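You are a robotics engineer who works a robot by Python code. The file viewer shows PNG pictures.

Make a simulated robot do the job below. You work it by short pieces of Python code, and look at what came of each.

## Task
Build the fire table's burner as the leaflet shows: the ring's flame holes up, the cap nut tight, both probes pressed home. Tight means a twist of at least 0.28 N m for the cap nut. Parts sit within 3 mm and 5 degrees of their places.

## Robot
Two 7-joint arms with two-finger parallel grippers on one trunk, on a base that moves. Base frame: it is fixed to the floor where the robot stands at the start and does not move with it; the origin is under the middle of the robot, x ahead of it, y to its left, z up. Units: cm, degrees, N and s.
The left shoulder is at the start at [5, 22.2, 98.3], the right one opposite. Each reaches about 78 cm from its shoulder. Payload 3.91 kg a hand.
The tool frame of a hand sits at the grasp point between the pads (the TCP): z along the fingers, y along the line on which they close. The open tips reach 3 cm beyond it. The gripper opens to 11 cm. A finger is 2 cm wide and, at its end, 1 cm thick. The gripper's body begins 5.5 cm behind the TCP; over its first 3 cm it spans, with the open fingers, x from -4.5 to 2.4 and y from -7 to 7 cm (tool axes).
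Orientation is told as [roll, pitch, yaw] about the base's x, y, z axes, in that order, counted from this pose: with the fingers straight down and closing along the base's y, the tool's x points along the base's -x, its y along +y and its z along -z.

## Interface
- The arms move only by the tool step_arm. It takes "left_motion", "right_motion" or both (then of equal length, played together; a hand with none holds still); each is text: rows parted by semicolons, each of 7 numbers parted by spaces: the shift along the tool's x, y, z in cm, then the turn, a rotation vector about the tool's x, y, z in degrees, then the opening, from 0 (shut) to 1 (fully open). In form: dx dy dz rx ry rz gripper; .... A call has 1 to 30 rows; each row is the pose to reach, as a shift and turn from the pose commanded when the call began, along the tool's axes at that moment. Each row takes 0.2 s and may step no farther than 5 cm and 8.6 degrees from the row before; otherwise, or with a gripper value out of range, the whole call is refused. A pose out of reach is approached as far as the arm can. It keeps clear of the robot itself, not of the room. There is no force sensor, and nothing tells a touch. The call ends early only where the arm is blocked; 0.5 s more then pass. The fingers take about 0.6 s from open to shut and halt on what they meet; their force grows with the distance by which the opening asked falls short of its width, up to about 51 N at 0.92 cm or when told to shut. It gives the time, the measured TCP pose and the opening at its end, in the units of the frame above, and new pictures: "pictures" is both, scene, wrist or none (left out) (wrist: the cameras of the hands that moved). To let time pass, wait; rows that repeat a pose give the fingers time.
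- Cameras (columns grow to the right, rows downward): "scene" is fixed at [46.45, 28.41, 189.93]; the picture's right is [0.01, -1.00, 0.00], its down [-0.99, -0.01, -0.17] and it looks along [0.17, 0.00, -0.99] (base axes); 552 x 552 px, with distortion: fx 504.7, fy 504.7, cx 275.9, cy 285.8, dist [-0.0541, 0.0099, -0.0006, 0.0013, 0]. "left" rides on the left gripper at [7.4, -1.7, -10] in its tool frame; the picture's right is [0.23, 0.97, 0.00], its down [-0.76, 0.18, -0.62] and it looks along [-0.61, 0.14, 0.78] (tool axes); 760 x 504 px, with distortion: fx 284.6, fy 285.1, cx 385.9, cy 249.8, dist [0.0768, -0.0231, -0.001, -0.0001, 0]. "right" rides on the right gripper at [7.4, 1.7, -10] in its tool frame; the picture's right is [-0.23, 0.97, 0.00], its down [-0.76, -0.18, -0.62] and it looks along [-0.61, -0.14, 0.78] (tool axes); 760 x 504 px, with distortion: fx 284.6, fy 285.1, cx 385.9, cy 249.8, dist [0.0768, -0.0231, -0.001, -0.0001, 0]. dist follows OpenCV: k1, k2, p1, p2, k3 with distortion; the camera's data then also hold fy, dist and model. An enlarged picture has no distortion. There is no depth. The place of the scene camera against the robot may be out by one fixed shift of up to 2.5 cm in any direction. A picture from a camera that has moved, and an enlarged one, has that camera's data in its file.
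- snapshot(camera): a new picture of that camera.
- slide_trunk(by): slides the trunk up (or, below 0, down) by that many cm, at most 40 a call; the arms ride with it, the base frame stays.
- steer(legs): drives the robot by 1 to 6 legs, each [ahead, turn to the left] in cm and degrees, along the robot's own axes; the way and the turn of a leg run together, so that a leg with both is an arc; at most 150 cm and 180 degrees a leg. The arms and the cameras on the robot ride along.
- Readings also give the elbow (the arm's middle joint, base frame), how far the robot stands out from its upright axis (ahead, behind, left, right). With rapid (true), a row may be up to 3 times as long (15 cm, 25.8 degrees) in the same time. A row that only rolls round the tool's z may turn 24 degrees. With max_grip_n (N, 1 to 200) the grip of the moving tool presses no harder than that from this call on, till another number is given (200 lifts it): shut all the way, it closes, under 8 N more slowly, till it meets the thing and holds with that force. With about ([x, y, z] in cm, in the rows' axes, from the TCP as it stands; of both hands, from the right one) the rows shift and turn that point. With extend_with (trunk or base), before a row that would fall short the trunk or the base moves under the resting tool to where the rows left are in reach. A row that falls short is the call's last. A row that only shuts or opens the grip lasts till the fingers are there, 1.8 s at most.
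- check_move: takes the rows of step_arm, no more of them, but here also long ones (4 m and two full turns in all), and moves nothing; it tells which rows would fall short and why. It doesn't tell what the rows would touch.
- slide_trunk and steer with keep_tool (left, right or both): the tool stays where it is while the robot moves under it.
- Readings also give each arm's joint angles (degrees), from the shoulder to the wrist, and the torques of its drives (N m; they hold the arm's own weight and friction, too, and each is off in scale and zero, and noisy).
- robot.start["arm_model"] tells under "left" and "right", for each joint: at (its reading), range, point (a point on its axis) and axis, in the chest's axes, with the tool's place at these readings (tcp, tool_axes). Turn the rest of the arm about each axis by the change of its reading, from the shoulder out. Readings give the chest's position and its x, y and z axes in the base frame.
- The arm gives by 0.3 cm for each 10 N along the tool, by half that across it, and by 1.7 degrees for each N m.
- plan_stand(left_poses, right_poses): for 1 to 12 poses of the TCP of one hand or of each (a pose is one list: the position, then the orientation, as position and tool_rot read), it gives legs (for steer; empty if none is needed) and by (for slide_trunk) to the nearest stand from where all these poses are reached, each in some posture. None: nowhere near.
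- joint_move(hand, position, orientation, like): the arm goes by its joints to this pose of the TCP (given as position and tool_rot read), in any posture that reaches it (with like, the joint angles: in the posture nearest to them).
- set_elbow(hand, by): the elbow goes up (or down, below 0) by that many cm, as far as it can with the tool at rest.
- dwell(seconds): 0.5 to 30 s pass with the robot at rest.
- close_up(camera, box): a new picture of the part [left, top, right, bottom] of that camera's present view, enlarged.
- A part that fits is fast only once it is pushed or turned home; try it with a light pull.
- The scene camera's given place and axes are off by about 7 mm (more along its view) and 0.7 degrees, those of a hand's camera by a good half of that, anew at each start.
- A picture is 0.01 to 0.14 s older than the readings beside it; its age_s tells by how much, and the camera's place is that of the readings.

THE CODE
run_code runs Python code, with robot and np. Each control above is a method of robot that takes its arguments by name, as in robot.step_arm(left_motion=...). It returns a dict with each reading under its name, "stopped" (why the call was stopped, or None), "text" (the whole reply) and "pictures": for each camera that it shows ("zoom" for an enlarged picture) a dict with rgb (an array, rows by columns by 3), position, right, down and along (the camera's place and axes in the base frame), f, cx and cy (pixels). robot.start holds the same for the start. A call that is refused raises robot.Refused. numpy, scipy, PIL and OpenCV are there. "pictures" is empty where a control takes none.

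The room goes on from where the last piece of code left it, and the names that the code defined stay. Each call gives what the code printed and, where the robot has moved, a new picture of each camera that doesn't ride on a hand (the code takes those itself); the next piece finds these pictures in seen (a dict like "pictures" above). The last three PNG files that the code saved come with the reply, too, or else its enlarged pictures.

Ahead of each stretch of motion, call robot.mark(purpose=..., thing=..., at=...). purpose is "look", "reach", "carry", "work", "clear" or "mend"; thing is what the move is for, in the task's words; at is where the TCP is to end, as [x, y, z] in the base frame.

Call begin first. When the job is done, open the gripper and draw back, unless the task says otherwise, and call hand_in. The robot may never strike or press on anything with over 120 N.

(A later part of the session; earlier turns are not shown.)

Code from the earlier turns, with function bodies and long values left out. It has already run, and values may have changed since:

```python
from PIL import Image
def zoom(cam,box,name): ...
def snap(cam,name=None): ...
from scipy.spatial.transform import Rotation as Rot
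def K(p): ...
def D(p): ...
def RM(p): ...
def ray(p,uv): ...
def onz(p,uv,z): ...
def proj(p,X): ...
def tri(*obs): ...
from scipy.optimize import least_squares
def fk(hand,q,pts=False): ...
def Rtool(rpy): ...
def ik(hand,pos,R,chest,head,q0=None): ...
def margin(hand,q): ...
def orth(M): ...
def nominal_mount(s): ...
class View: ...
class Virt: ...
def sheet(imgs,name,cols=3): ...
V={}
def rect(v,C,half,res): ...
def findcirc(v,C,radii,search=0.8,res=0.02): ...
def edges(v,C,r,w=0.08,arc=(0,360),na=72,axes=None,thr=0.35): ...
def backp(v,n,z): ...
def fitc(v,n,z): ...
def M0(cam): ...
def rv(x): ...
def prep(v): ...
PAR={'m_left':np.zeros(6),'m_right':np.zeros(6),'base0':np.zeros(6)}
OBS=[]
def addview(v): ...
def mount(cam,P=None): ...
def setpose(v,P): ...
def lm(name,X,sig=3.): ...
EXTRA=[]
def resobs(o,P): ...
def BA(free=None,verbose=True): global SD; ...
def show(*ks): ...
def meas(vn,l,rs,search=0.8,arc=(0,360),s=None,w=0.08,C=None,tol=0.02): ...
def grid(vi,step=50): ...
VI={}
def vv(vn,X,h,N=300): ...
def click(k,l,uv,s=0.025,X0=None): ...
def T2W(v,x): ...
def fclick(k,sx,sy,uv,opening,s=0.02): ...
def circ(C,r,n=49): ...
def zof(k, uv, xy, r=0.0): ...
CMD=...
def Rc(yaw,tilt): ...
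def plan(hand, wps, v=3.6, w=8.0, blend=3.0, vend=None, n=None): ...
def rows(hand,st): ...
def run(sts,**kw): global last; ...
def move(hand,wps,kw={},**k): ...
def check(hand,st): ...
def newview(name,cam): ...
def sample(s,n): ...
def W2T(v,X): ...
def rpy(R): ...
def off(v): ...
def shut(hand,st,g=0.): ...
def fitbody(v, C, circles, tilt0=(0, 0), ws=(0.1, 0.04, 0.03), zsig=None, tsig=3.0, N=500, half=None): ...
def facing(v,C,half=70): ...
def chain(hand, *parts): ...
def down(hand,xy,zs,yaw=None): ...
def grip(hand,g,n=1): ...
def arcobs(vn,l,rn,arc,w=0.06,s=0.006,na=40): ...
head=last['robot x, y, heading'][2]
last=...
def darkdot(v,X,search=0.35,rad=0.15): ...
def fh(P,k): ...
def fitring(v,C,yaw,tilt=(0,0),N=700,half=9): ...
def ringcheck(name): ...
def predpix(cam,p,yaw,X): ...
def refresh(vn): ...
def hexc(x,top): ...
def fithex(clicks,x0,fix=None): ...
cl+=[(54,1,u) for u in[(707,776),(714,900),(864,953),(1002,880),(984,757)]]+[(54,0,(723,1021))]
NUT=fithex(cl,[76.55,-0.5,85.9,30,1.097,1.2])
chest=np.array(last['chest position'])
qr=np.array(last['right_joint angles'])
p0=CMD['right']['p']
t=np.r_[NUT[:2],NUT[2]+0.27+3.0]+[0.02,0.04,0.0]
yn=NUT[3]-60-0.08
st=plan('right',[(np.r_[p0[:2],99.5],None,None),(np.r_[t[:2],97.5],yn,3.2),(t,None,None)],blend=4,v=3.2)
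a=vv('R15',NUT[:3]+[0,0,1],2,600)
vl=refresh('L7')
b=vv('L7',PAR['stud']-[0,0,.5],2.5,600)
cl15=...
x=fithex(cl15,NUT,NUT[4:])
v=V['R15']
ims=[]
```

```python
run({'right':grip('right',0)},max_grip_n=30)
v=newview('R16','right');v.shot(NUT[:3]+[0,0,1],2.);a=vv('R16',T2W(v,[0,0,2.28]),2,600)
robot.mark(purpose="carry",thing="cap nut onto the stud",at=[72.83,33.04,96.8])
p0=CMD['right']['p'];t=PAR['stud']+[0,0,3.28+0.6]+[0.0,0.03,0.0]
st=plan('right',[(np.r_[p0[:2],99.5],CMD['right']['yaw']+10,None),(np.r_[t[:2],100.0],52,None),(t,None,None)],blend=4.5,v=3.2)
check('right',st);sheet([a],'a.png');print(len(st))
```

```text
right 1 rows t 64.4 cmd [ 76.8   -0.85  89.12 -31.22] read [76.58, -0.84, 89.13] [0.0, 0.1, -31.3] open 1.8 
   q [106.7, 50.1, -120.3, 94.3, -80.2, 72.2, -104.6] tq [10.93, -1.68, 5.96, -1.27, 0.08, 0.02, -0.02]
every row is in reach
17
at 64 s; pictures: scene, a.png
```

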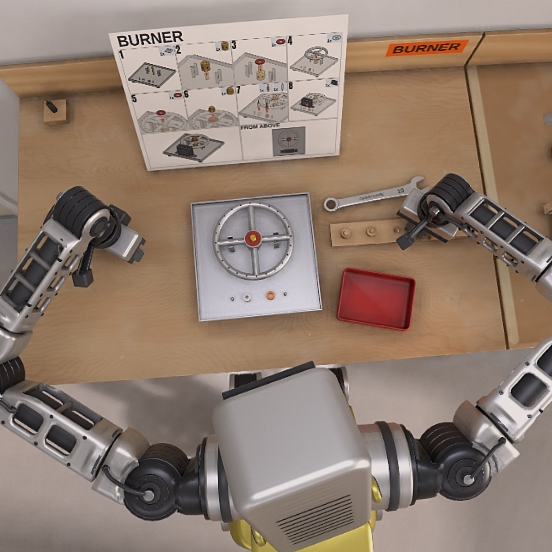

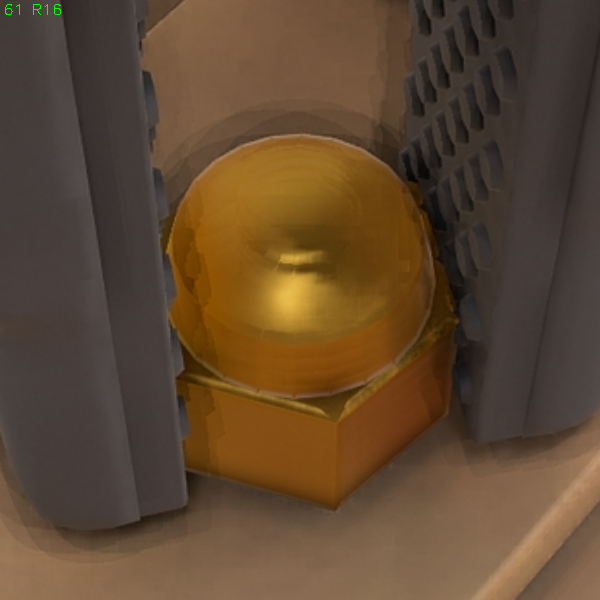

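```python
cl16=[(61,1,u) for u in[(338,421),(459,319)]]+[(61,0,u) for u in[(336,511),(448,413)]]
def fithex2(v,clicks,X0,yaw):
    # nut of known size; its depth in the hand has a prior
    def res(x):
        out=[];xx=np.r_[x,NUT[4:]]
        for k,top,uv in clicks:
            vi=VI[k];P=vi.px(hexc(xx,top))-np.array(uv)%vi.N;out+=list(P[np.linalg.norm(P,axis=1).argmin()]/1.5)
        return np.r_[out,(x[2]-X0[2])/0.02,(x[3]-yaw)/1.]
    s=least_squares(res,np.r_[X0,yaw]);print('nut',s.x,'tool',W2T(v,s.x[:3]),np.abs(s.fun).max().round(1));return s.x
v=V['R16'];x=fithex2(v,cl16,T2W(v,[0,0,3.284]),28.8);HN=W2T(v,x[:3])
# landmarks of the seated ring and upper washer
Sv=V['S'];Sv.tiles=[];Sv.base=snap('scene');Sv.shot(PAR['stud']-[0,0,1.5],8.3);Sv.shot(PAR['stud']-[0,0,1],2.5)
lm('hub2',np.r_[PAR['stud'][:2],92.615],1.);lm('ryaw',[6.0],3.);lm('w2b',np.r_[PAR['stud'][:2],92.915],1.)
EXTRA.append(lambda P:np.array([P['w2b'][2]-P['hub2'][2]-0.3,P['hub2'][2]-P['w1b'][2]-2.4])/0.015)
def fh2(P,k):
    a=np.radians(P['ryaw'][0]+15*k);return P['hub2']+np.array([P['ringp'][1]*np.cos(a),P['ringp'][1]*np.sin(a),-P['ringp'][2]])
def ringobs(vn,s=0.03):
    n_=0;OBS[:]=[o for o in OBS if not(o['v']==vn and str(o.get('l')).startswith('fg'))]
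    for k in range(24):
        n=darkdot(V[vn],fh2(PAR,k))
        if n is not None: OBS.append(dict(k='pt',v=vn,l=f'fg{k}',n=n,s=s,f=(lambda P,k=k:fh2(P,k))));n_+=1
    print(vn,'flame holes',n_)
ringobs('S');ims=[meas('S','w2b',['r_wo'],.3)]
vl=refresh('L7');vl.mosaic([0,150,260,330],130,86);vl.shot(PAR['stud'],2.2);ringobs('L7');a=facing(vl,PAR['stud'],0)[0];arcobs('L7','w2b','r_wo',(a-20,a+150))
BA({'hub2','ryaw','w2b'});show('hub2','ryaw','w2b','stud')
run({'right':st})
v=newview('R17','right');Image.fromarray(v.base['rgb']).save('r.png')
v.mosaic([200,0,560,280],130,86);v.shot(T2W(v,[0,0,3]),2.2);v.shot(PAR['w2b'],2.2);ringobs('R17');BA({'v_R17'})
a=vv('R17',T2W(v,[0,0,3.3]),2.5,700);a.dots(a.px(circ(PAR['w2b'],1.6,24)),(0,255,255))
vl=refresh('L7');vl.shot(PAR['stud'],3);b=vv('L7',PAR['stud'],2.5,700)
sheet([a,b],'a.png');print(T2W(v,HN)-PAR['stud'],off(v))
```

```text
nut [76.679 -0.849 85.847 28.878] tool [0.005 0.013 3.282] 0.6
S flame holes 24
S w2b [([72.79, 33.04], np.float64(1.613), 60)]
L7 flame holes 15
L7 w2b shift [0.015 0.026] 36
cost 77.4 n 248 bad [('S', 'w2b', 'r_wo', 5.1)]
hub2 [72.829 33.038 92.612] +- [0.005 0.006 0.008]
ryaw [6.048] +- [0.04]
w2b [72.838 33.048 92.904] +- [0.005 0.008 0.007]
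stud [72.825 33.037 93.815] +- None
right 17 rows t 68.2 cmd [72.83 33.07 97.69 52.  ] read [72.7, 33.11, 97.7] [0.0, 0.1, 51.9] open 1.8 
   q [105.5, -1.1, -102.2, 70.5, -71.3, 83.8, -158.7] tq [13.34, 2.19, 5.67, -1.4, 0.05, -0.02, 0.05]
R17 flame holes 18
cost 2.4 n 18 bad []
[-0.012  0.006  0.644] [ 0.002  0.025 -0.046]
at 68 s; pictures: scene, r.png, a.png
```

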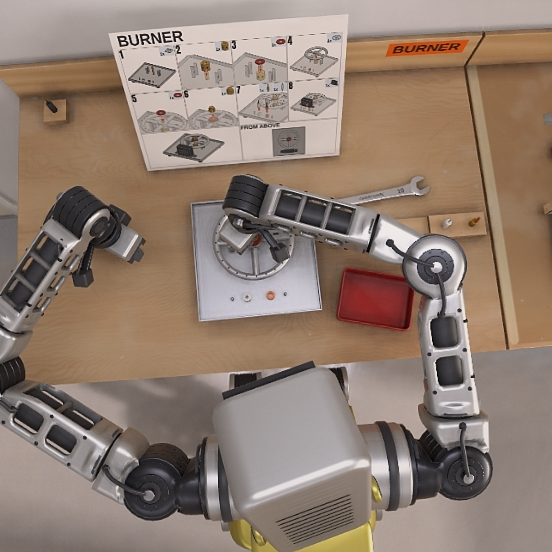

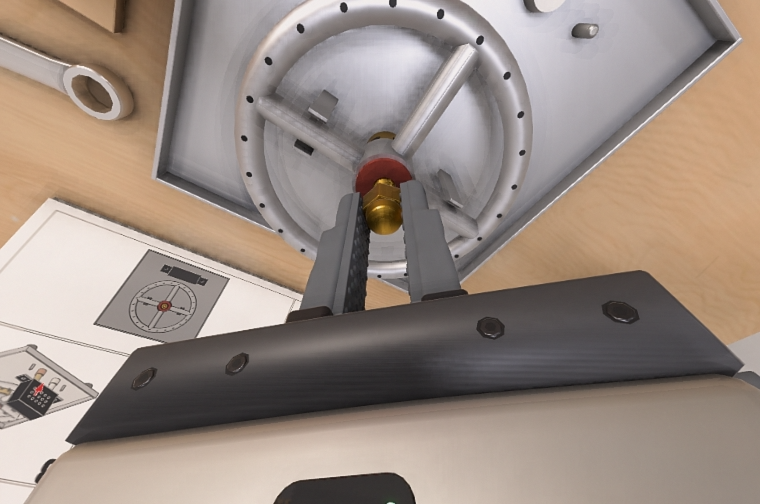

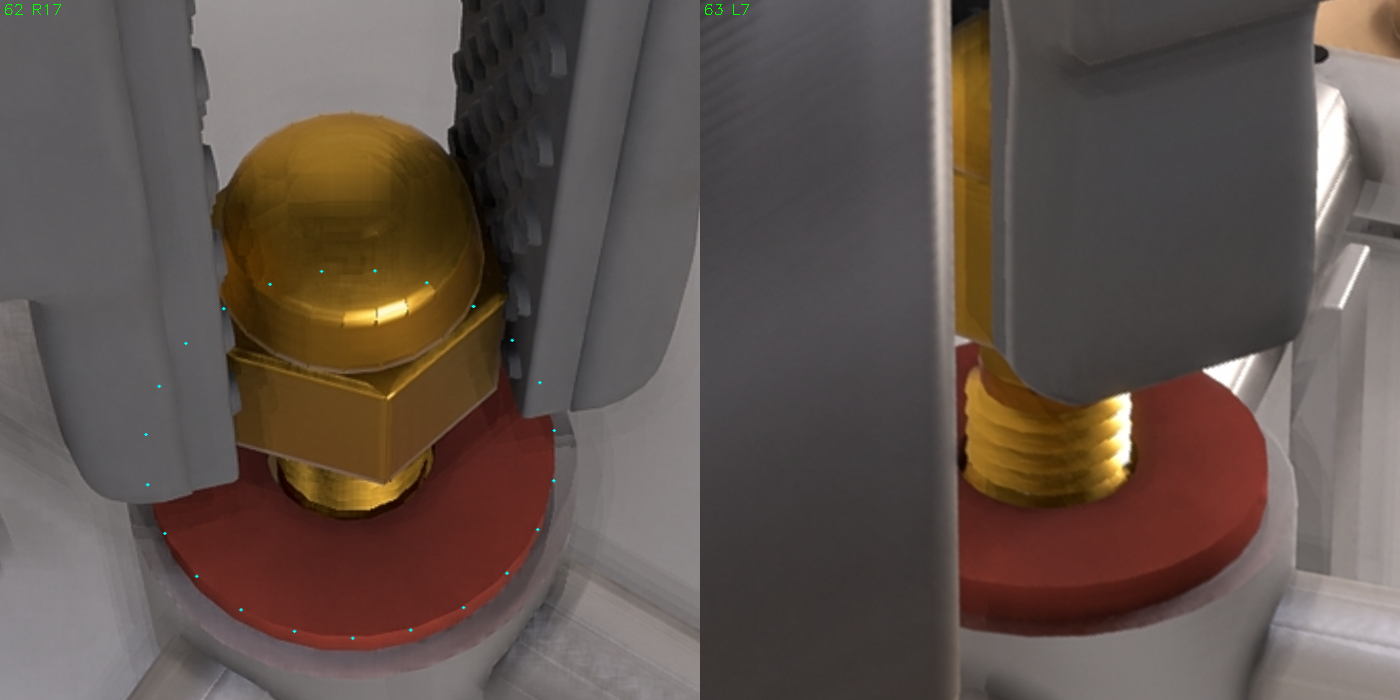

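```python
def nutview(name,show_=True,mos=True):
    v=newview(name,'right')
    v.mosaic([215,0,555,200],170,112);v.shot(T2W(v,[0,0,3]),2.2);ringobs(name);BA({'v_'+name},False)
    X=T2W(v,HN);print(name,'nut foot above washer',round(X[2]-PAR['w2b'][2],3),'off axis',X[:2]-PAR['stud'][:2],'cmd-actual',off(v),'yaw',rpy(v.Rt))
    a=vv(name,T2W(v,[0,0,3.0]),2.5,700);yy=rpy(v.Rt)[2];xx=np.r_[X,yy+60.1,NUT[4:]]
    a.dots(a.px(hexc(xx,1)),(0,255,255),1.5);a.dots(a.px(hexc(xx,0)),(255,0,255),1.5)
    vl=refresh('L7');vl.shot(PAR['stud'],3);b=vv('L7',PAR['stud'],2.5,700)
    sheet([a,b],'a.png');return v,X
p0=CMD['right']['p'];xy=p0[:2]+[0.01,-0.005]
run({'right':down('right',xy,p0[2]-np.array([0.3,0.55,0.75,0.95,1.15,1.15]))})
v,X=nutview('R18')
```

```text
right 6 rows t 69.4 cmd [72.84 33.06 96.54 52.  ] read [72.82, 33.11, 96.77] [-0.1, -0.1, 51.8] open 1.8 
   q [104.5, -1.1, -102.7, 70.7, -72.0, 83.0, -158.5] tq [10.26, 1.42, 3.99, -0.8, -0.04, -0.3, 0.05]
R18 flame holes 17
R18 nut foot above washer 0.661 off axis [ 0.003 -0.002] cmd-actual [ 0.004  0.03  -0.302] yaw [-0.154 -0.106 51.951]
at 69 s; pictures: scene, a.png
```

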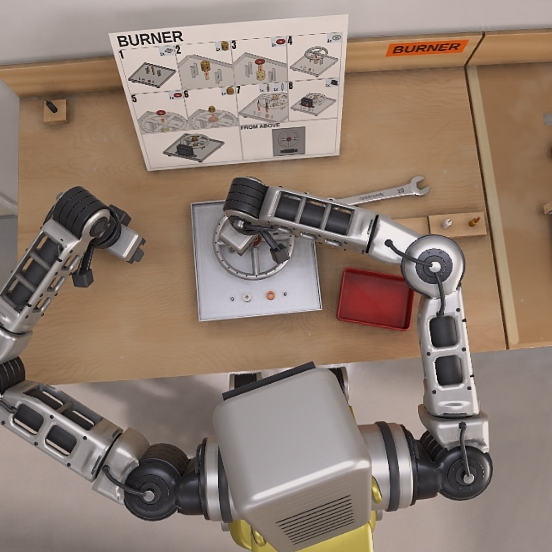

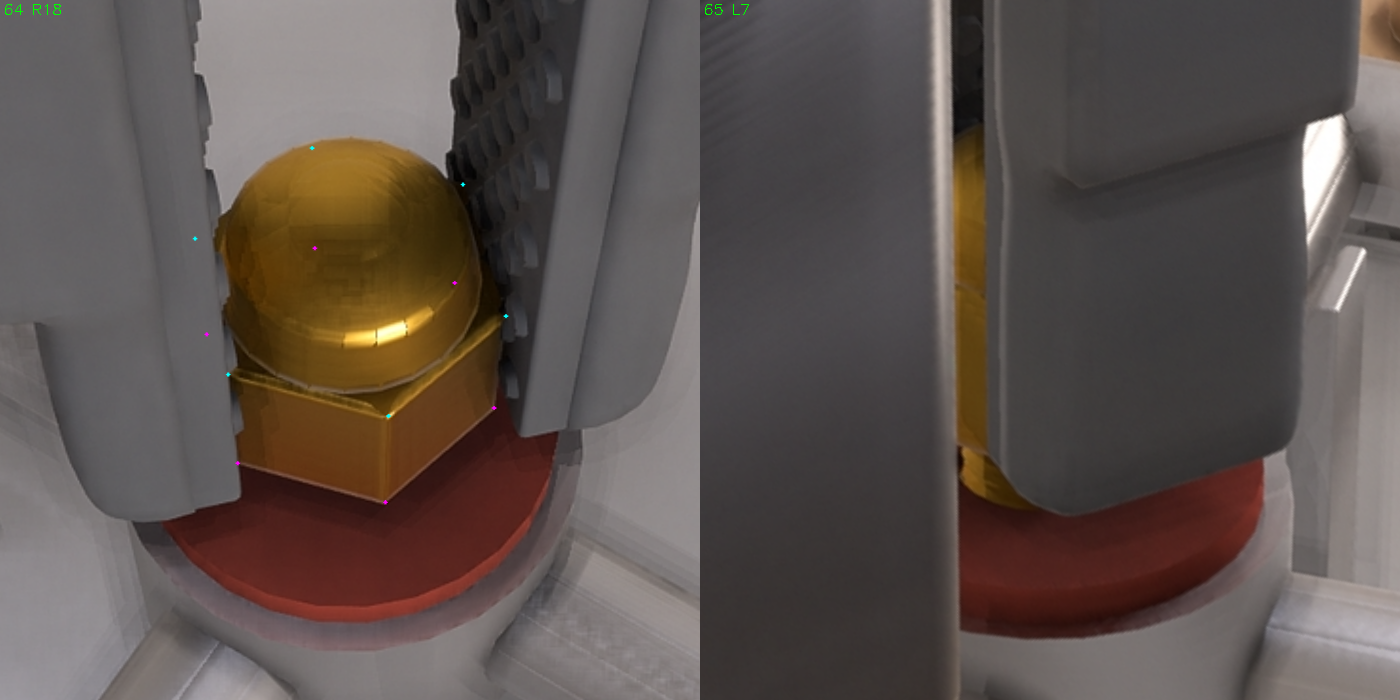

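```python
def turn(hand,ang,dz=0.,dxy=(0,0),w=20.,g=None):
    c=CMD[hand];N=1
    prof=lambda N:np.minimum.reduce([np.ones(N),(np.arange(N)+.9)/2.,(N-np.arange(N)-.1)/2.])
    while prof(N).sum()*w<abs(ang): N+=1
    s=np.cumsum(prof(N));s/=s[-1]
    return np.array([np.r_[c['p']+f*np.r_[dxy,dz],c['yaw']+f*ang,c['g'] if g is None else g/11,c['tilt']] for f in s])
robot.mark(purpose="work",thing="screw the cap nut down",at=[72.83,33.04,96.2])
run({'right':turn('right',-150,dz=0.0)})
v,X=nutview('R19')
```

```text
right 9 rows t 71.7 cmd [ 72.84  33.06  96.54 -98.  ] read [72.69, 33.02, 96.62] [-0.1, 0.1, -98.1] open 1.8 
   q [114.8, -5.0, -118.5, 70.6, -54.7, 72.5, -14.0] tq [11.1, 1.86, 3.32, -2.38, 0.11, -0.06, 0.06]
R19 flame holes 17
R19 nut foot above washer 0.587 off axis [0.025 0.016] cmd-actual [-0.008  0.014 -0.229] yaw [ -0.125   0.026 -97.966]
at 72 s; pictures: scene, a.png
```

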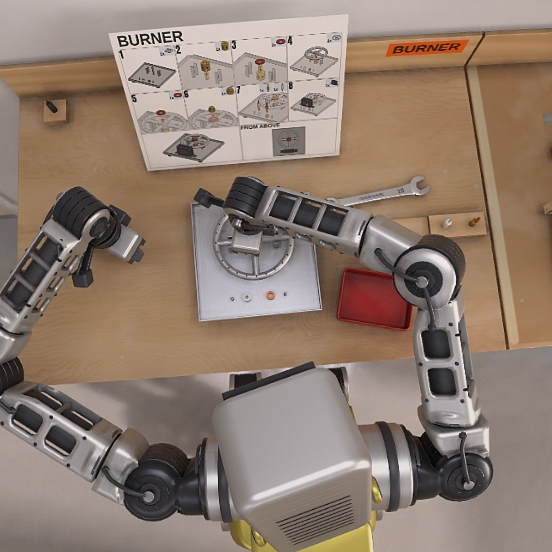

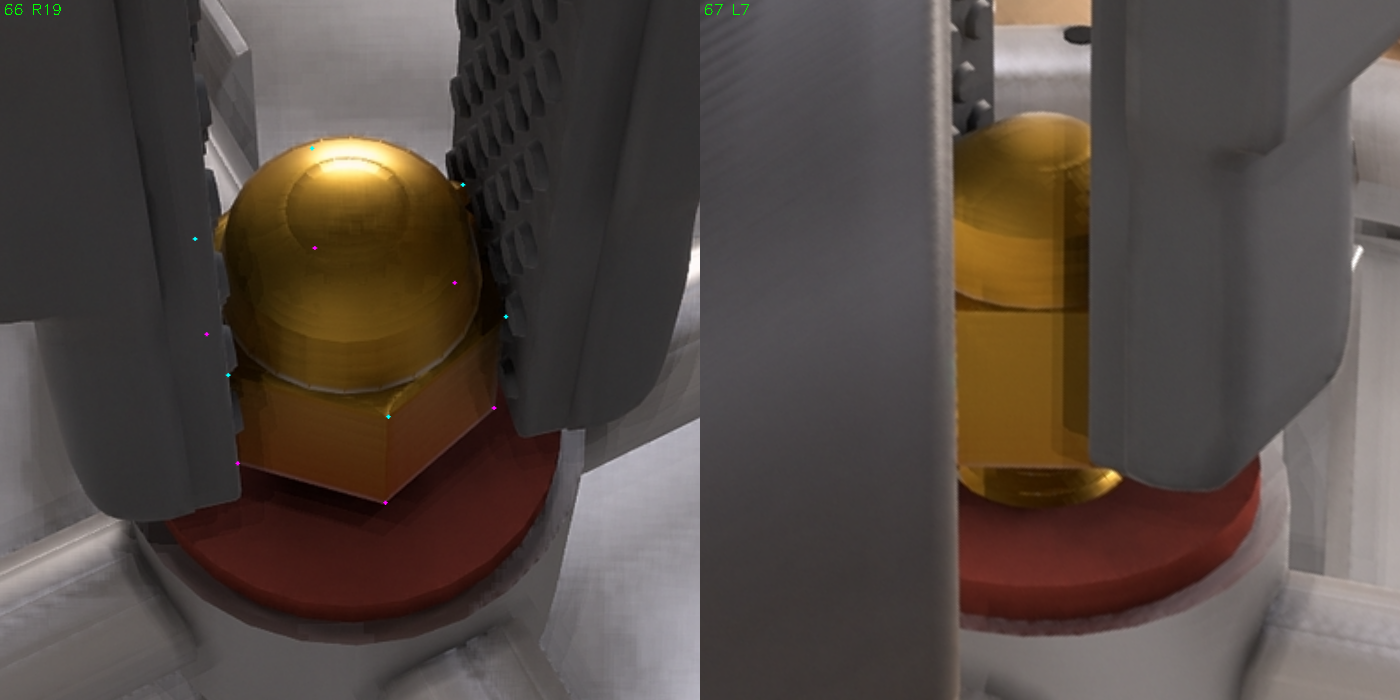

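```python
def rows(hand,st):
    c=CMD[hand];R0=Rc(c['yaw'],c['tilt']);out=[]
    for s in st:
        d=R0.T@(s[:3]-c['p'])
        if np.allclose(s[5:],c['tilt']) and np.allclose(c['tilt'],0): r=np.array([0,0,-(s[3]-c['yaw'])])
        else: r=Rot.from_matrix(R0.T@Rc(s[3],s[5:])).as_rotvec(degrees=True)
        out.append(' '.join(f'{x:.4f}' for x in np.r_[d,r,np.clip(s[4],0,1)]))
    return '; '.join(out)
st=turn('right',-168,dz=0.10,w=22);check('right',st)
try:
    run({'right':st})
    v,X=nutview('R20')
except robot.Refused as e: print('refused',e)
```

```text
every row is in reach
right 9 rows t 73.9 cmd [  72.84   33.06   96.64 -266.  ] read [72.81, 33.05, 96.65] [-0.1, 0.4, 93.8] open 1.8 
   q [121.6, -9.6, -129.2, 70.6, -41.6, 66.5, 148.5] tq [12.22, 2.5, 3.97, -4.07, 0.32, -0.36, 0.04]
R20 flame holes 17
R20 nut foot above washer 0.513 off axis [ 0.012 -0.007] cmd-actual [-0.006  0.008 -0.055] yaw [-0.136  0.325 93.958]
at 74 s; pictures: scene, a.png
```

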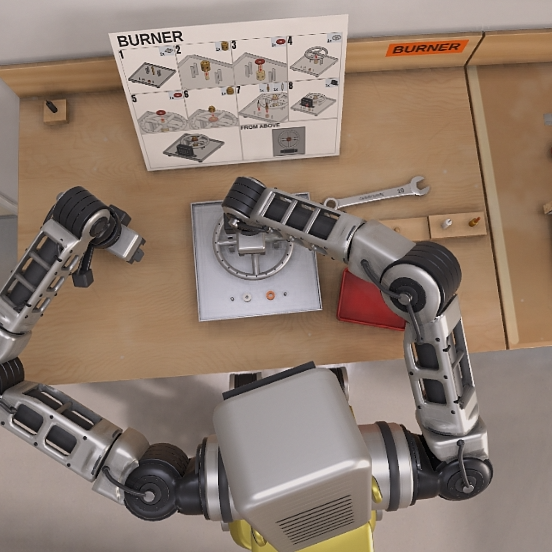

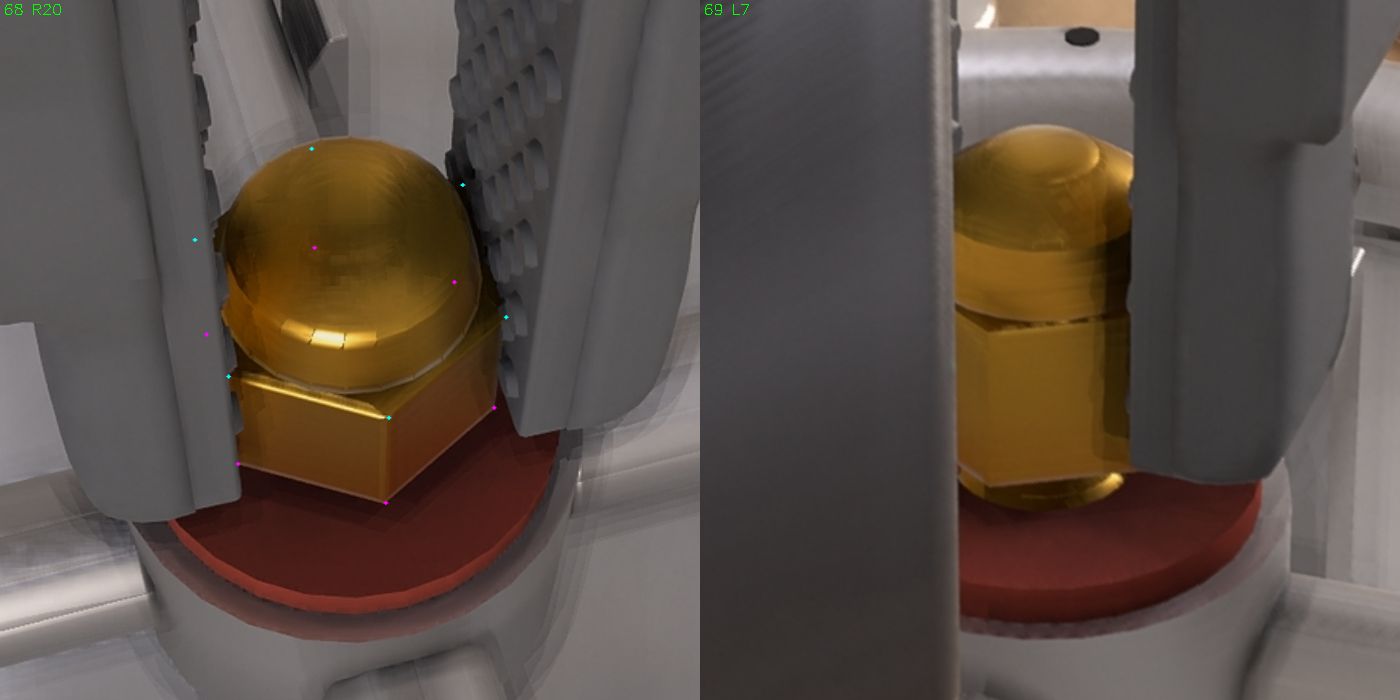

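```python
def regrip(back=300,gopen=3.1,N=None):
    a=grip('right',gopen);keep=dict(CMD['right']);CMD['right']['g']=gopen/11
    b=turn('right',back,w=23.5);CMD['right']=keep
    st=np.vstack([a,b,b[-1:]]);st=shut('right',st)
    return run({'right':st},**({'max_grip_n':N} if N else {}))
regrip()
v,X=nutview('R21')
```

```text
right 17 rows t 78.2 cmd [72.84 33.06 96.64 34.  ] read [72.85, 33.07, 96.61] [0.1, -0.3, 34.1] open 1.81 
   q [100.9, -0.2, -97.2, 70.8, -77.5, 86.6, -139.6] tq [13.03, 1.13, 5.59, -1.34, 0.01, 0.07, -0.01]
R21 flame holes 17
R21 nut foot above washer 0.472 off axis [0.055 0.042] cmd-actual [-0.044  0.001 -0.013] yaw [ 0.029 -0.281 34.142]
at 78 s; pictures: scene, a.png
```

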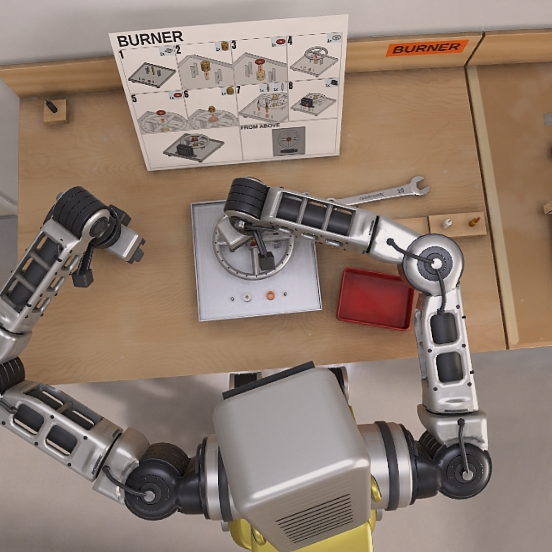

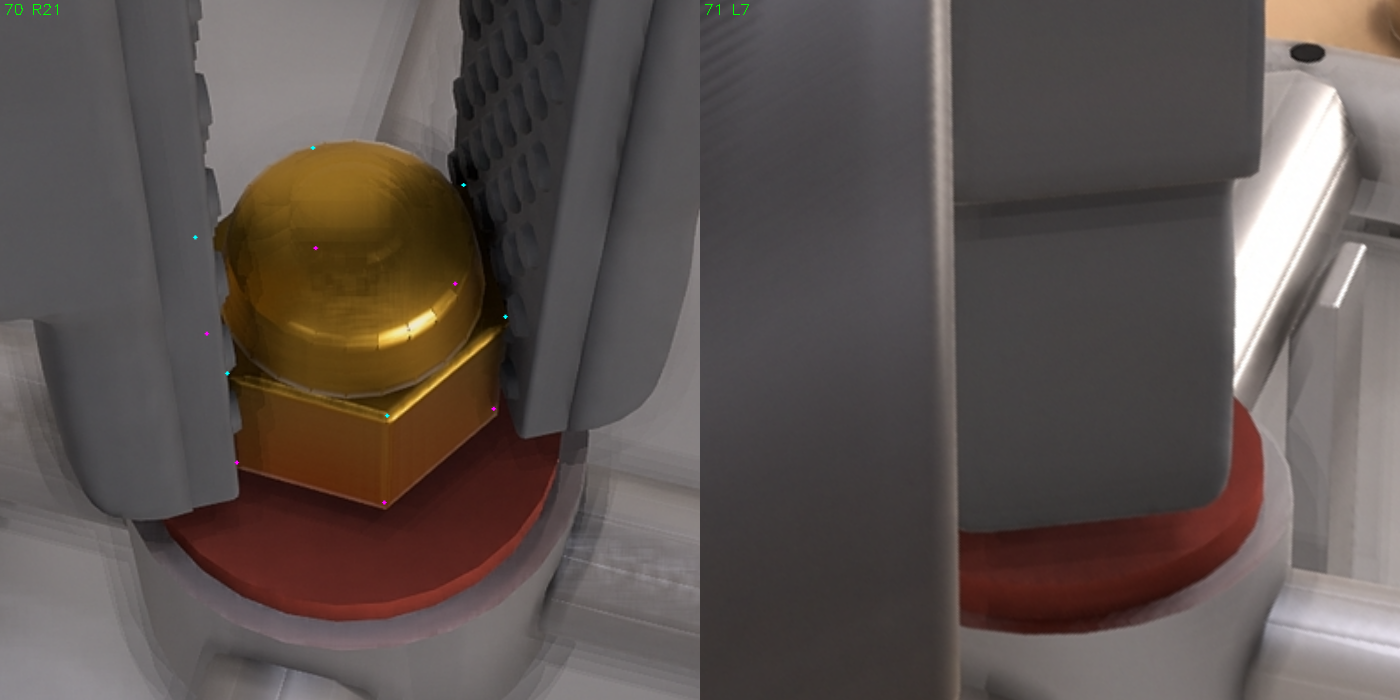

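```python
GAP=0.513;PITCH=0.175
def stroke(v,ang,w=23.5,nat=(-0.008,0.015)):
    global GAP,HN
    HN=W2T(v,np.r_[PAR['stud'][:2],PAR['w2b'][2]+GAP]);print('nut in hand',HN)
    c=dict(CMD['right']);st=turn('right',-ang,dz=-PITCH*ang/360,w=w);e=np.r_[HN[:2],0];o=off(v)
    for s in st:
        f=min(1,abs(s[3]-c['yaw'])/120);s[:3]+=(Rtool([0,0,c['yaw']])-Rtool([0,0,s[3]]))@e;s[:2]+=f*(np.array(nat)-o[:2])
    GAP-=PITCH*ang/360
    return run({'right':st})
stroke(V['R21'],300)
v,X=nutview('R22');print(GAP)
```

```text
nut in hand [0.074 0.009 3.241]
right 14 rows t 81.4 cmd [  72.81   33.12   96.5  -266.  ] read [72.7, 33.18, 96.39] [0.0, -0.1, 93.9] open 1.84 
   q [120.5, -8.9, -128.0, 70.7, -43.2, 66.8, 149.2] tq [12.52, 2.91, 3.59, -3.76, 0.22, -0.01, 0.03]
R22 flame holes 17
R22 nut foot above washer 0.364 off axis [ 0.011 -0.01 ] cmd-actual [-0.029  0.022 -0.01 ] yaw [-0.052 -0.119 93.986]
0.36716666666666664
at 81 s; pictures: scene, a.png
```

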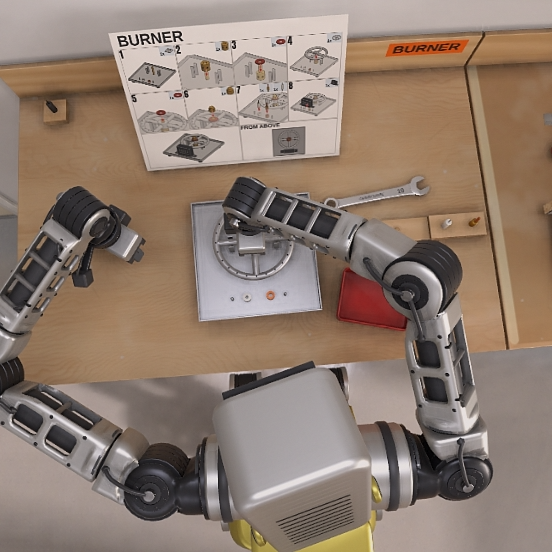

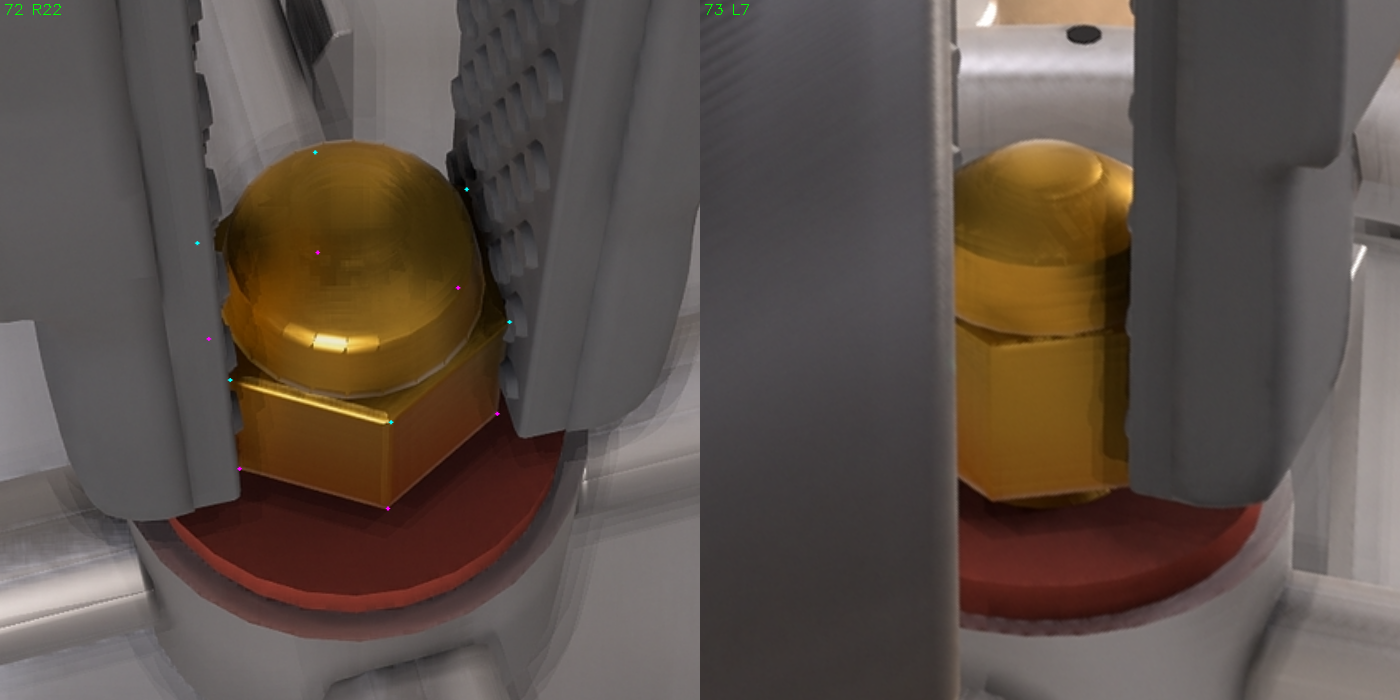

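```python
def regrip(back=300,gopen=3.1,N=None,dz=0.02):
    a=grip('right',gopen);keep=dict(CMD['right']);CMD['right']['g']=gopen/11
    b=turn('right',back,w=23.5,dz=dz,dxy=PAR['stud'][:2]+[-0.035,0.005]-keep['p'][:2]);CMD['right']=keep
    st=np.vstack([a,b,b[-1:]]);st=shut('right',st)
    return run({'right':st},**({'max_grip_n':N} if N else {}))
regrip()
v,X=nutview('R23')
assert abs(X[2]-PAR['w2b'][2]-GAP)<0.1 and np.linalg.norm(X[:2]-PAR['stud'][:2])<0.15 and last['right_opening']<1.9
stroke(v,300)
v,X=nutview('R24');print(GAP)
```

```text
right 17 rows t 86.1 cmd [72.79 33.04 96.52 34.  ] read [72.77, 33.13, 96.44] [0.1, 0.2, 34.0] open 1.84 
   q [99.9, -0.3, -97.0, 70.8, -78.3, 86.7, -139.5] tq [12.82, 1.21, 5.65, -1.21, 0.08, 0.08, -0.04]
R23 flame holes 17
R23 nut foot above washer 0.404 off axis [-0.056 -0.041] cmd-actual [-0.053  0.012 -0.03 ] yaw [ 0.081  0.102 34.062]
nut in hand [0.005 0.012 3.278]
right 14 rows t 89.3 cmd [  72.84   33.06   96.37 -266.  ] read [72.77, 32.94, 96.41] [-0.1, 0.0, 93.8] open 1.84 
   q [120.0, -8.5, -127.3, 70.8, -44.3, 67.2, 149.7] tq [12.34, 2.89, 3.49, -3.64, 0.18, 0.18, 0.06]
R24 flame holes 17
R24 nut foot above washer 0.215 off axis [ 0.01 -0.01] cmd-actual [-0.006  0.024 -0.024] yaw [-0.066  0.009 93.932]
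0.2213333333333333
at 89 s; pictures: scene, a.png
```

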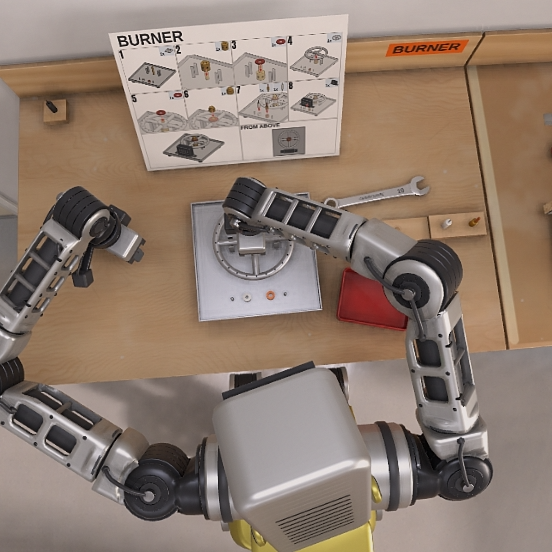

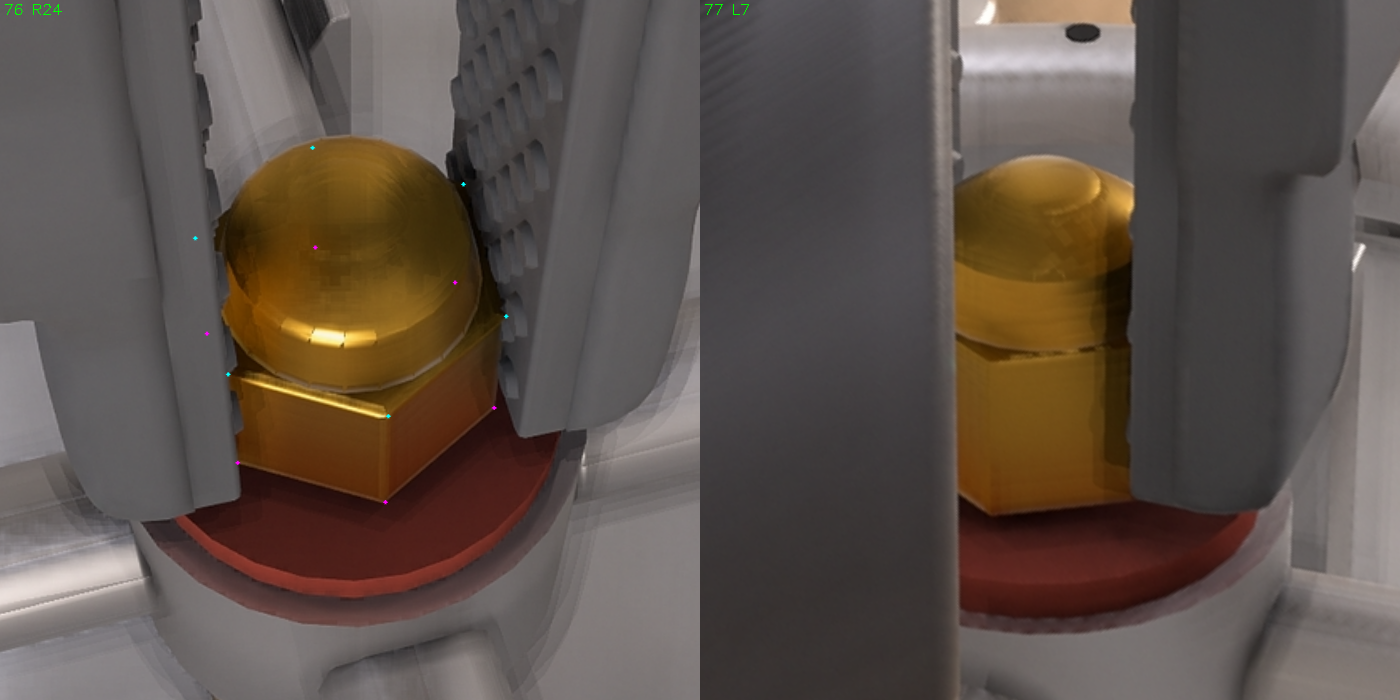

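```python
regrip()
v,X=nutview('R25')
assert abs(X[2]-PAR['w2b'][2]-GAP)<0.1 and np.linalg.norm(X[:2]-PAR['stud'][:2])<0.15 and last['right_opening']<1.9
stroke(v,300)
v,X=nutview('R26');print(GAP)
```

```text
right 17 rows t 93.9 cmd [72.79 33.04 96.39 34.  ] read [72.75, 32.92, 96.46] [0.2, 0.0, 33.7] open 1.84 
   q [99.8, -0.2, -96.7, 71.0, -78.4, 86.9, -139.2] tq [13.07, 0.51, 5.53, -1.02, 0.1, 0.08, 0.07]
R25 flame holes 17
R25 nut foot above washer 0.275 off axis [-0.025 -0.018] cmd-actual [-0.024  0.037 -0.064] yaw [ 0.129 -0.019 33.883]
nut in hand [-0.026  0.013  3.332]
right 14 rows t 97.1 cmd [  72.84   33.02   96.25 -266.  ] read [72.69, 33.01, 96.29] [0.0, 0.1, 93.9] open 1.84 
   q [119.6, -8.2, -126.8, 70.8, -45.1, 67.4, 150.0] tq [12.08, 2.71, 3.81, -3.77, 0.25, 0.07, 0.02]
R26 flame holes 17
R26 nut foot above washer 0.07 off axis [ 0.01  -0.009] cmd-actual [-0.016  0.017 -0.058] yaw [ 0.03   0.005 93.985]
0.07549999999999996
at 97 s; pictures: scene, a.png
```

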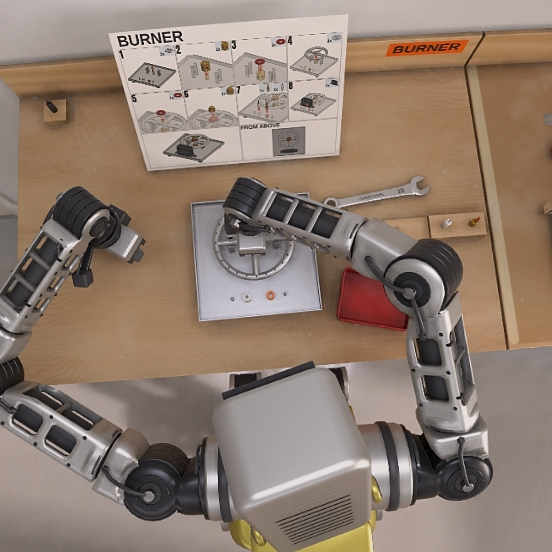

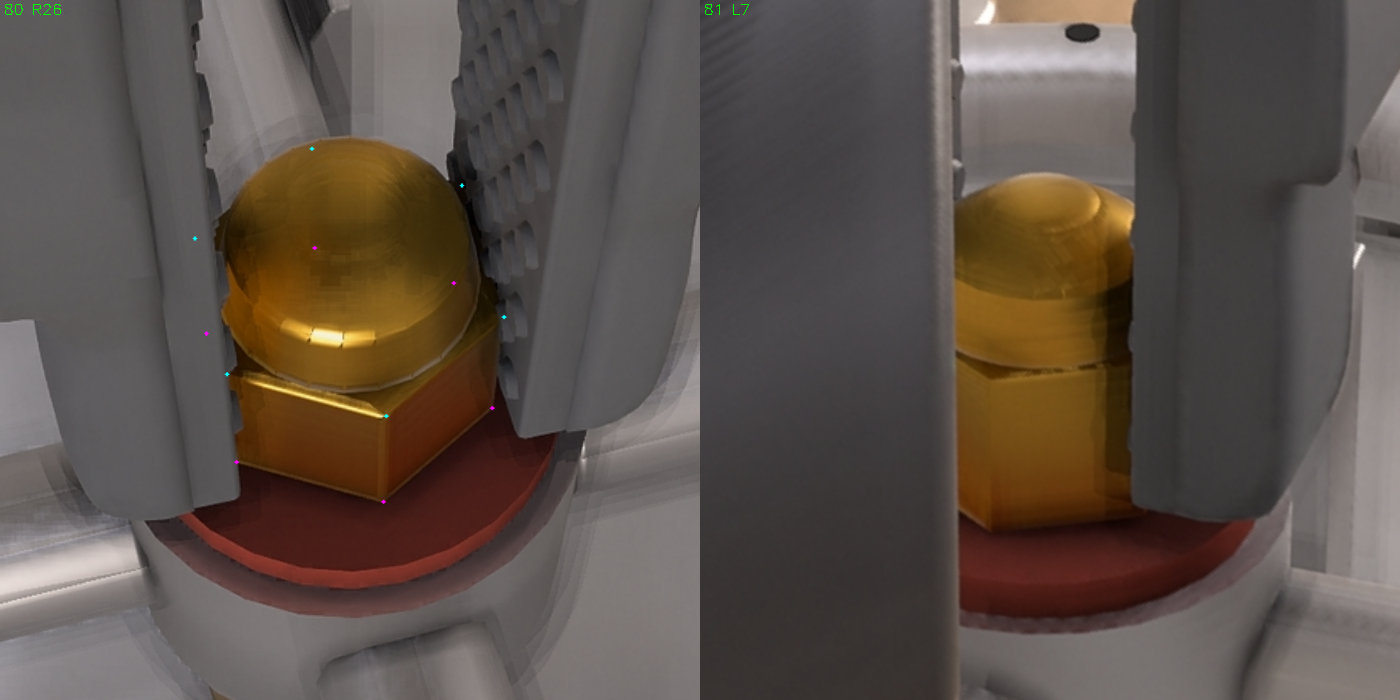

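```python
regrip(N=36,dz=0.0)
v,X=nutview('R27')
assert abs(X[2]-PAR['w2b'][2]-GAP)<0.1 and np.linalg.norm(X[:2]-PAR['stud'][:2])<0.15 and last['right_opening']<1.9
stroke(v,80)
v,X=nutview('R28');print(GAP)
```

```text
right 17 rows t 101.4 cmd [72.79 33.04 96.25 34.  ] read [72.66, 33.03, 96.25] [0.0, 0.0, 34.0] open 1.84 
   q [99.5, -0.2, -96.8, 71.1, -78.8, 86.6, -139.3] tq [12.98, 0.93, 5.63, -1.14, 0.02, 0.08, -0.01]
R27 flame holes 17
R27 nut foot above washer 0.037 off axis [0.01  0.011] cmd-actual [-0.029  0.02  -0.026] yaw [-0.002 -0.025 34.026]
nut in hand [-0.012  0.009  3.294]
right 5 rows t 102.8 cmd [ 72.79  33.05  96.21 -46.  ] read [72.73, 33.04, 96.12] [0.1, -0.1, -46.2] open 1.83 
   q [103.5, -0.9, -102.2, 70.9, -73.1, 83.1, -60.1] tq [13.05, 0.97, 5.32, -1.53, 0.23, 0.03, 0.06]
R28 flame holes 15
R28 nut foot above washer 0.038 off axis [0.002 0.018] cmd-actual [-0.013 -0.004 -0.027] yaw [  0.044  -0.087 -46.067]
0.036611111111111067
at 103 s; pictures: scene, a.png
```

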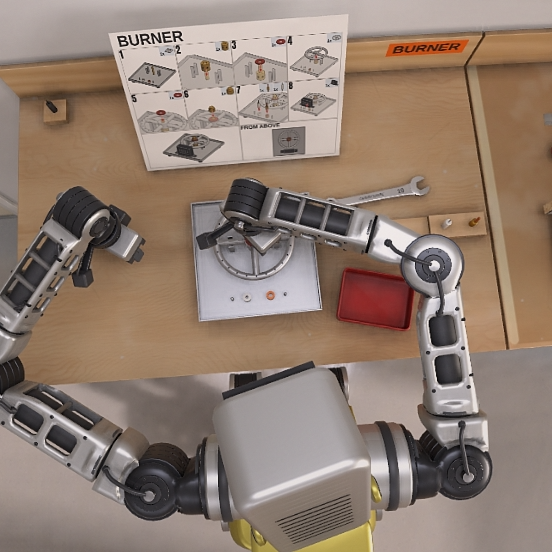

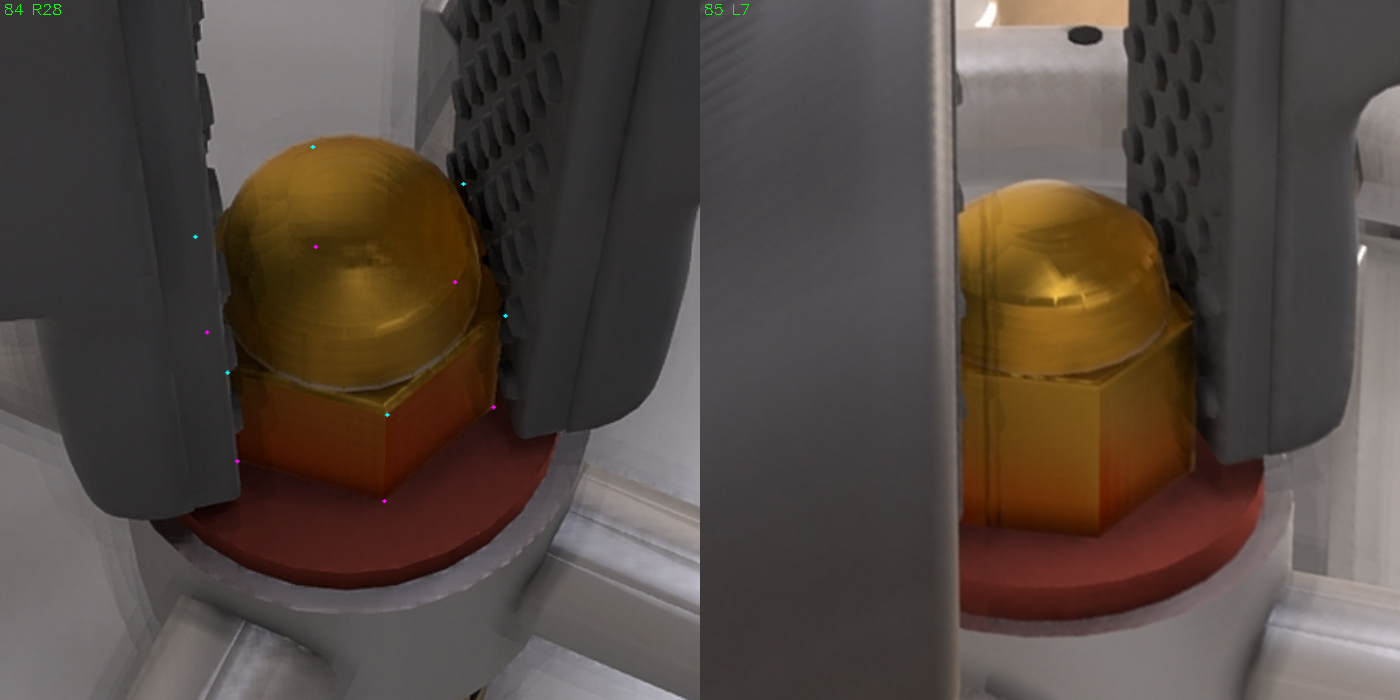

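```python
def nudge(ang):
    global GAP
    c=CMD['right'];s=np.r_[c['p']-[0,0,PITCH*ang/360],c['yaw']-ang,c['g'],c['tilt']];GAP-=PITCH*ang/360
    r=robot.step_arm(right_motion=rows('right',s[None]),pictures='none');globals()['last']=r
    CMD['right']=dict(p=s[:3].copy(),yaw=s[3],g=s[4],tilt=s[5:].copy())
    lag=(r['right_tool_rot'][2]-s[3]+180)%360-180
    print('t',r['clock'],'yaw',round(s[3],1),'lag',round(lag,2),'tq7',r['right_joint torques'][6],'open',r['right_opening'],'gap',round(GAP,3),r['stopped'])
    return r['right_joint torques'][6],lag,r['right_opening'],r['stopped']
for i in range(9):
    tq,lag,op,stp=nudge(14)
    if abs(tq)>0.16 or lag>0.6 or op>1.9 or stp: break
v,X=nutview('R29')
```

```text
t 103.3 yaw -60.0 lag -0.3 tq7 0.04 open 1.83 gap 0.03 None
t 103.8 yaw -74.0 lag 0.0 tq7 0.09 open 1.83 gap 0.023 None
t 104.5 yaw -88.0 lag -0.3 tq7 0.09 open 1.83 gap 0.016 None
t 105.1 yaw -102.0 lag -0.2 tq7 0.1 open 1.83 gap 0.009 None
t 105.6 yaw -116.0 lag 0.1 tq7 0.12 open 1.83 gap 0.003 None
t 106.1 yaw -130.0 lag -0.1 tq7 0.17 open 1.83 gap -0.004 None
R29 flame holes 17
R29 nut foot above washer 0.026 off axis [0.019 0.009] cmd-actual [-0.049 -0.007 -0.057] yaw [   0.034    0.015 -129.333]
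at 106 s; pictures: scene, a.png
```

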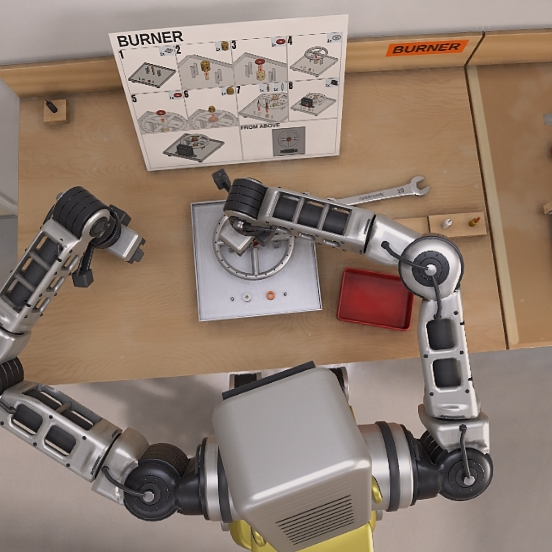

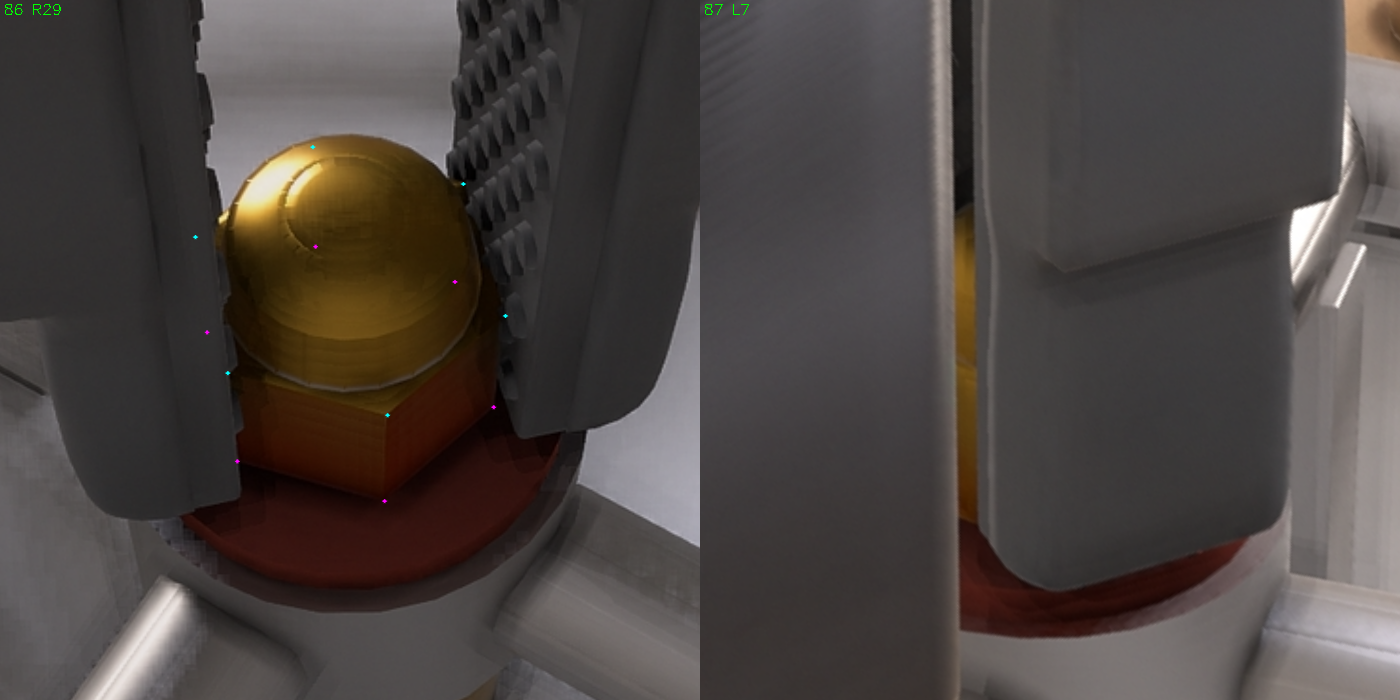

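```python
for i in range(10):
    tq,lag,op,stp=nudge(7)
    if abs(tq)>0.46 or lag>1.5 or op>1.92 or stp: break
v=newview('R30','right');v.shot(T2W(v,[0,0,3]),2.2)
Sv=refresh('S');Sv.mosaic([185,185,330,330],90,90)
a=vv('R30',T2W(v,[0,0,3.0]),2.5,600);b=vv('S',[70.5,32.8,88.3],16,600);b.dots(b.px([PAR[k] for k in('pNL','pNR','pFL','pFR','so','sw')]),r=1.5)
sheet([a,b],'a.png')
```

```text
t 106.7 yaw -137.0 lag 0.3 tq7 0.23 open 1.83 gap -0.008 None
t 107.3 yaw -144.0 lag 0.3 tq7 0.26 open 1.83 gap -0.011 None
t 107.8 yaw -151.0 lag 0.2 tq7 0.27 open 1.83 gap -0.014 None
t 108.3 yaw -158.0 lag 0.4 tq7 0.31 open 1.83 gap -0.018 None
t 108.8 yaw -165.0 lag 0.4 tq7 0.35 open 1.83 gap -0.021 None
t 109.3 yaw -172.0 lag 0.5 tq7 0.38 open 1.83 gap -0.025 None
t 109.9 yaw -179.0 lag 0.6 tq7 0.43 open 1.83 gap -0.028 None
t 110.5 yaw -186.0 lag 0.8 tq7 0.46 open 1.84 gap -0.031 None
t 111.0 yaw -193.0 lag 0.7 tq7 0.49 open 1.84 gap -0.035 None
at 111 s; pictures: scene, a.png
```

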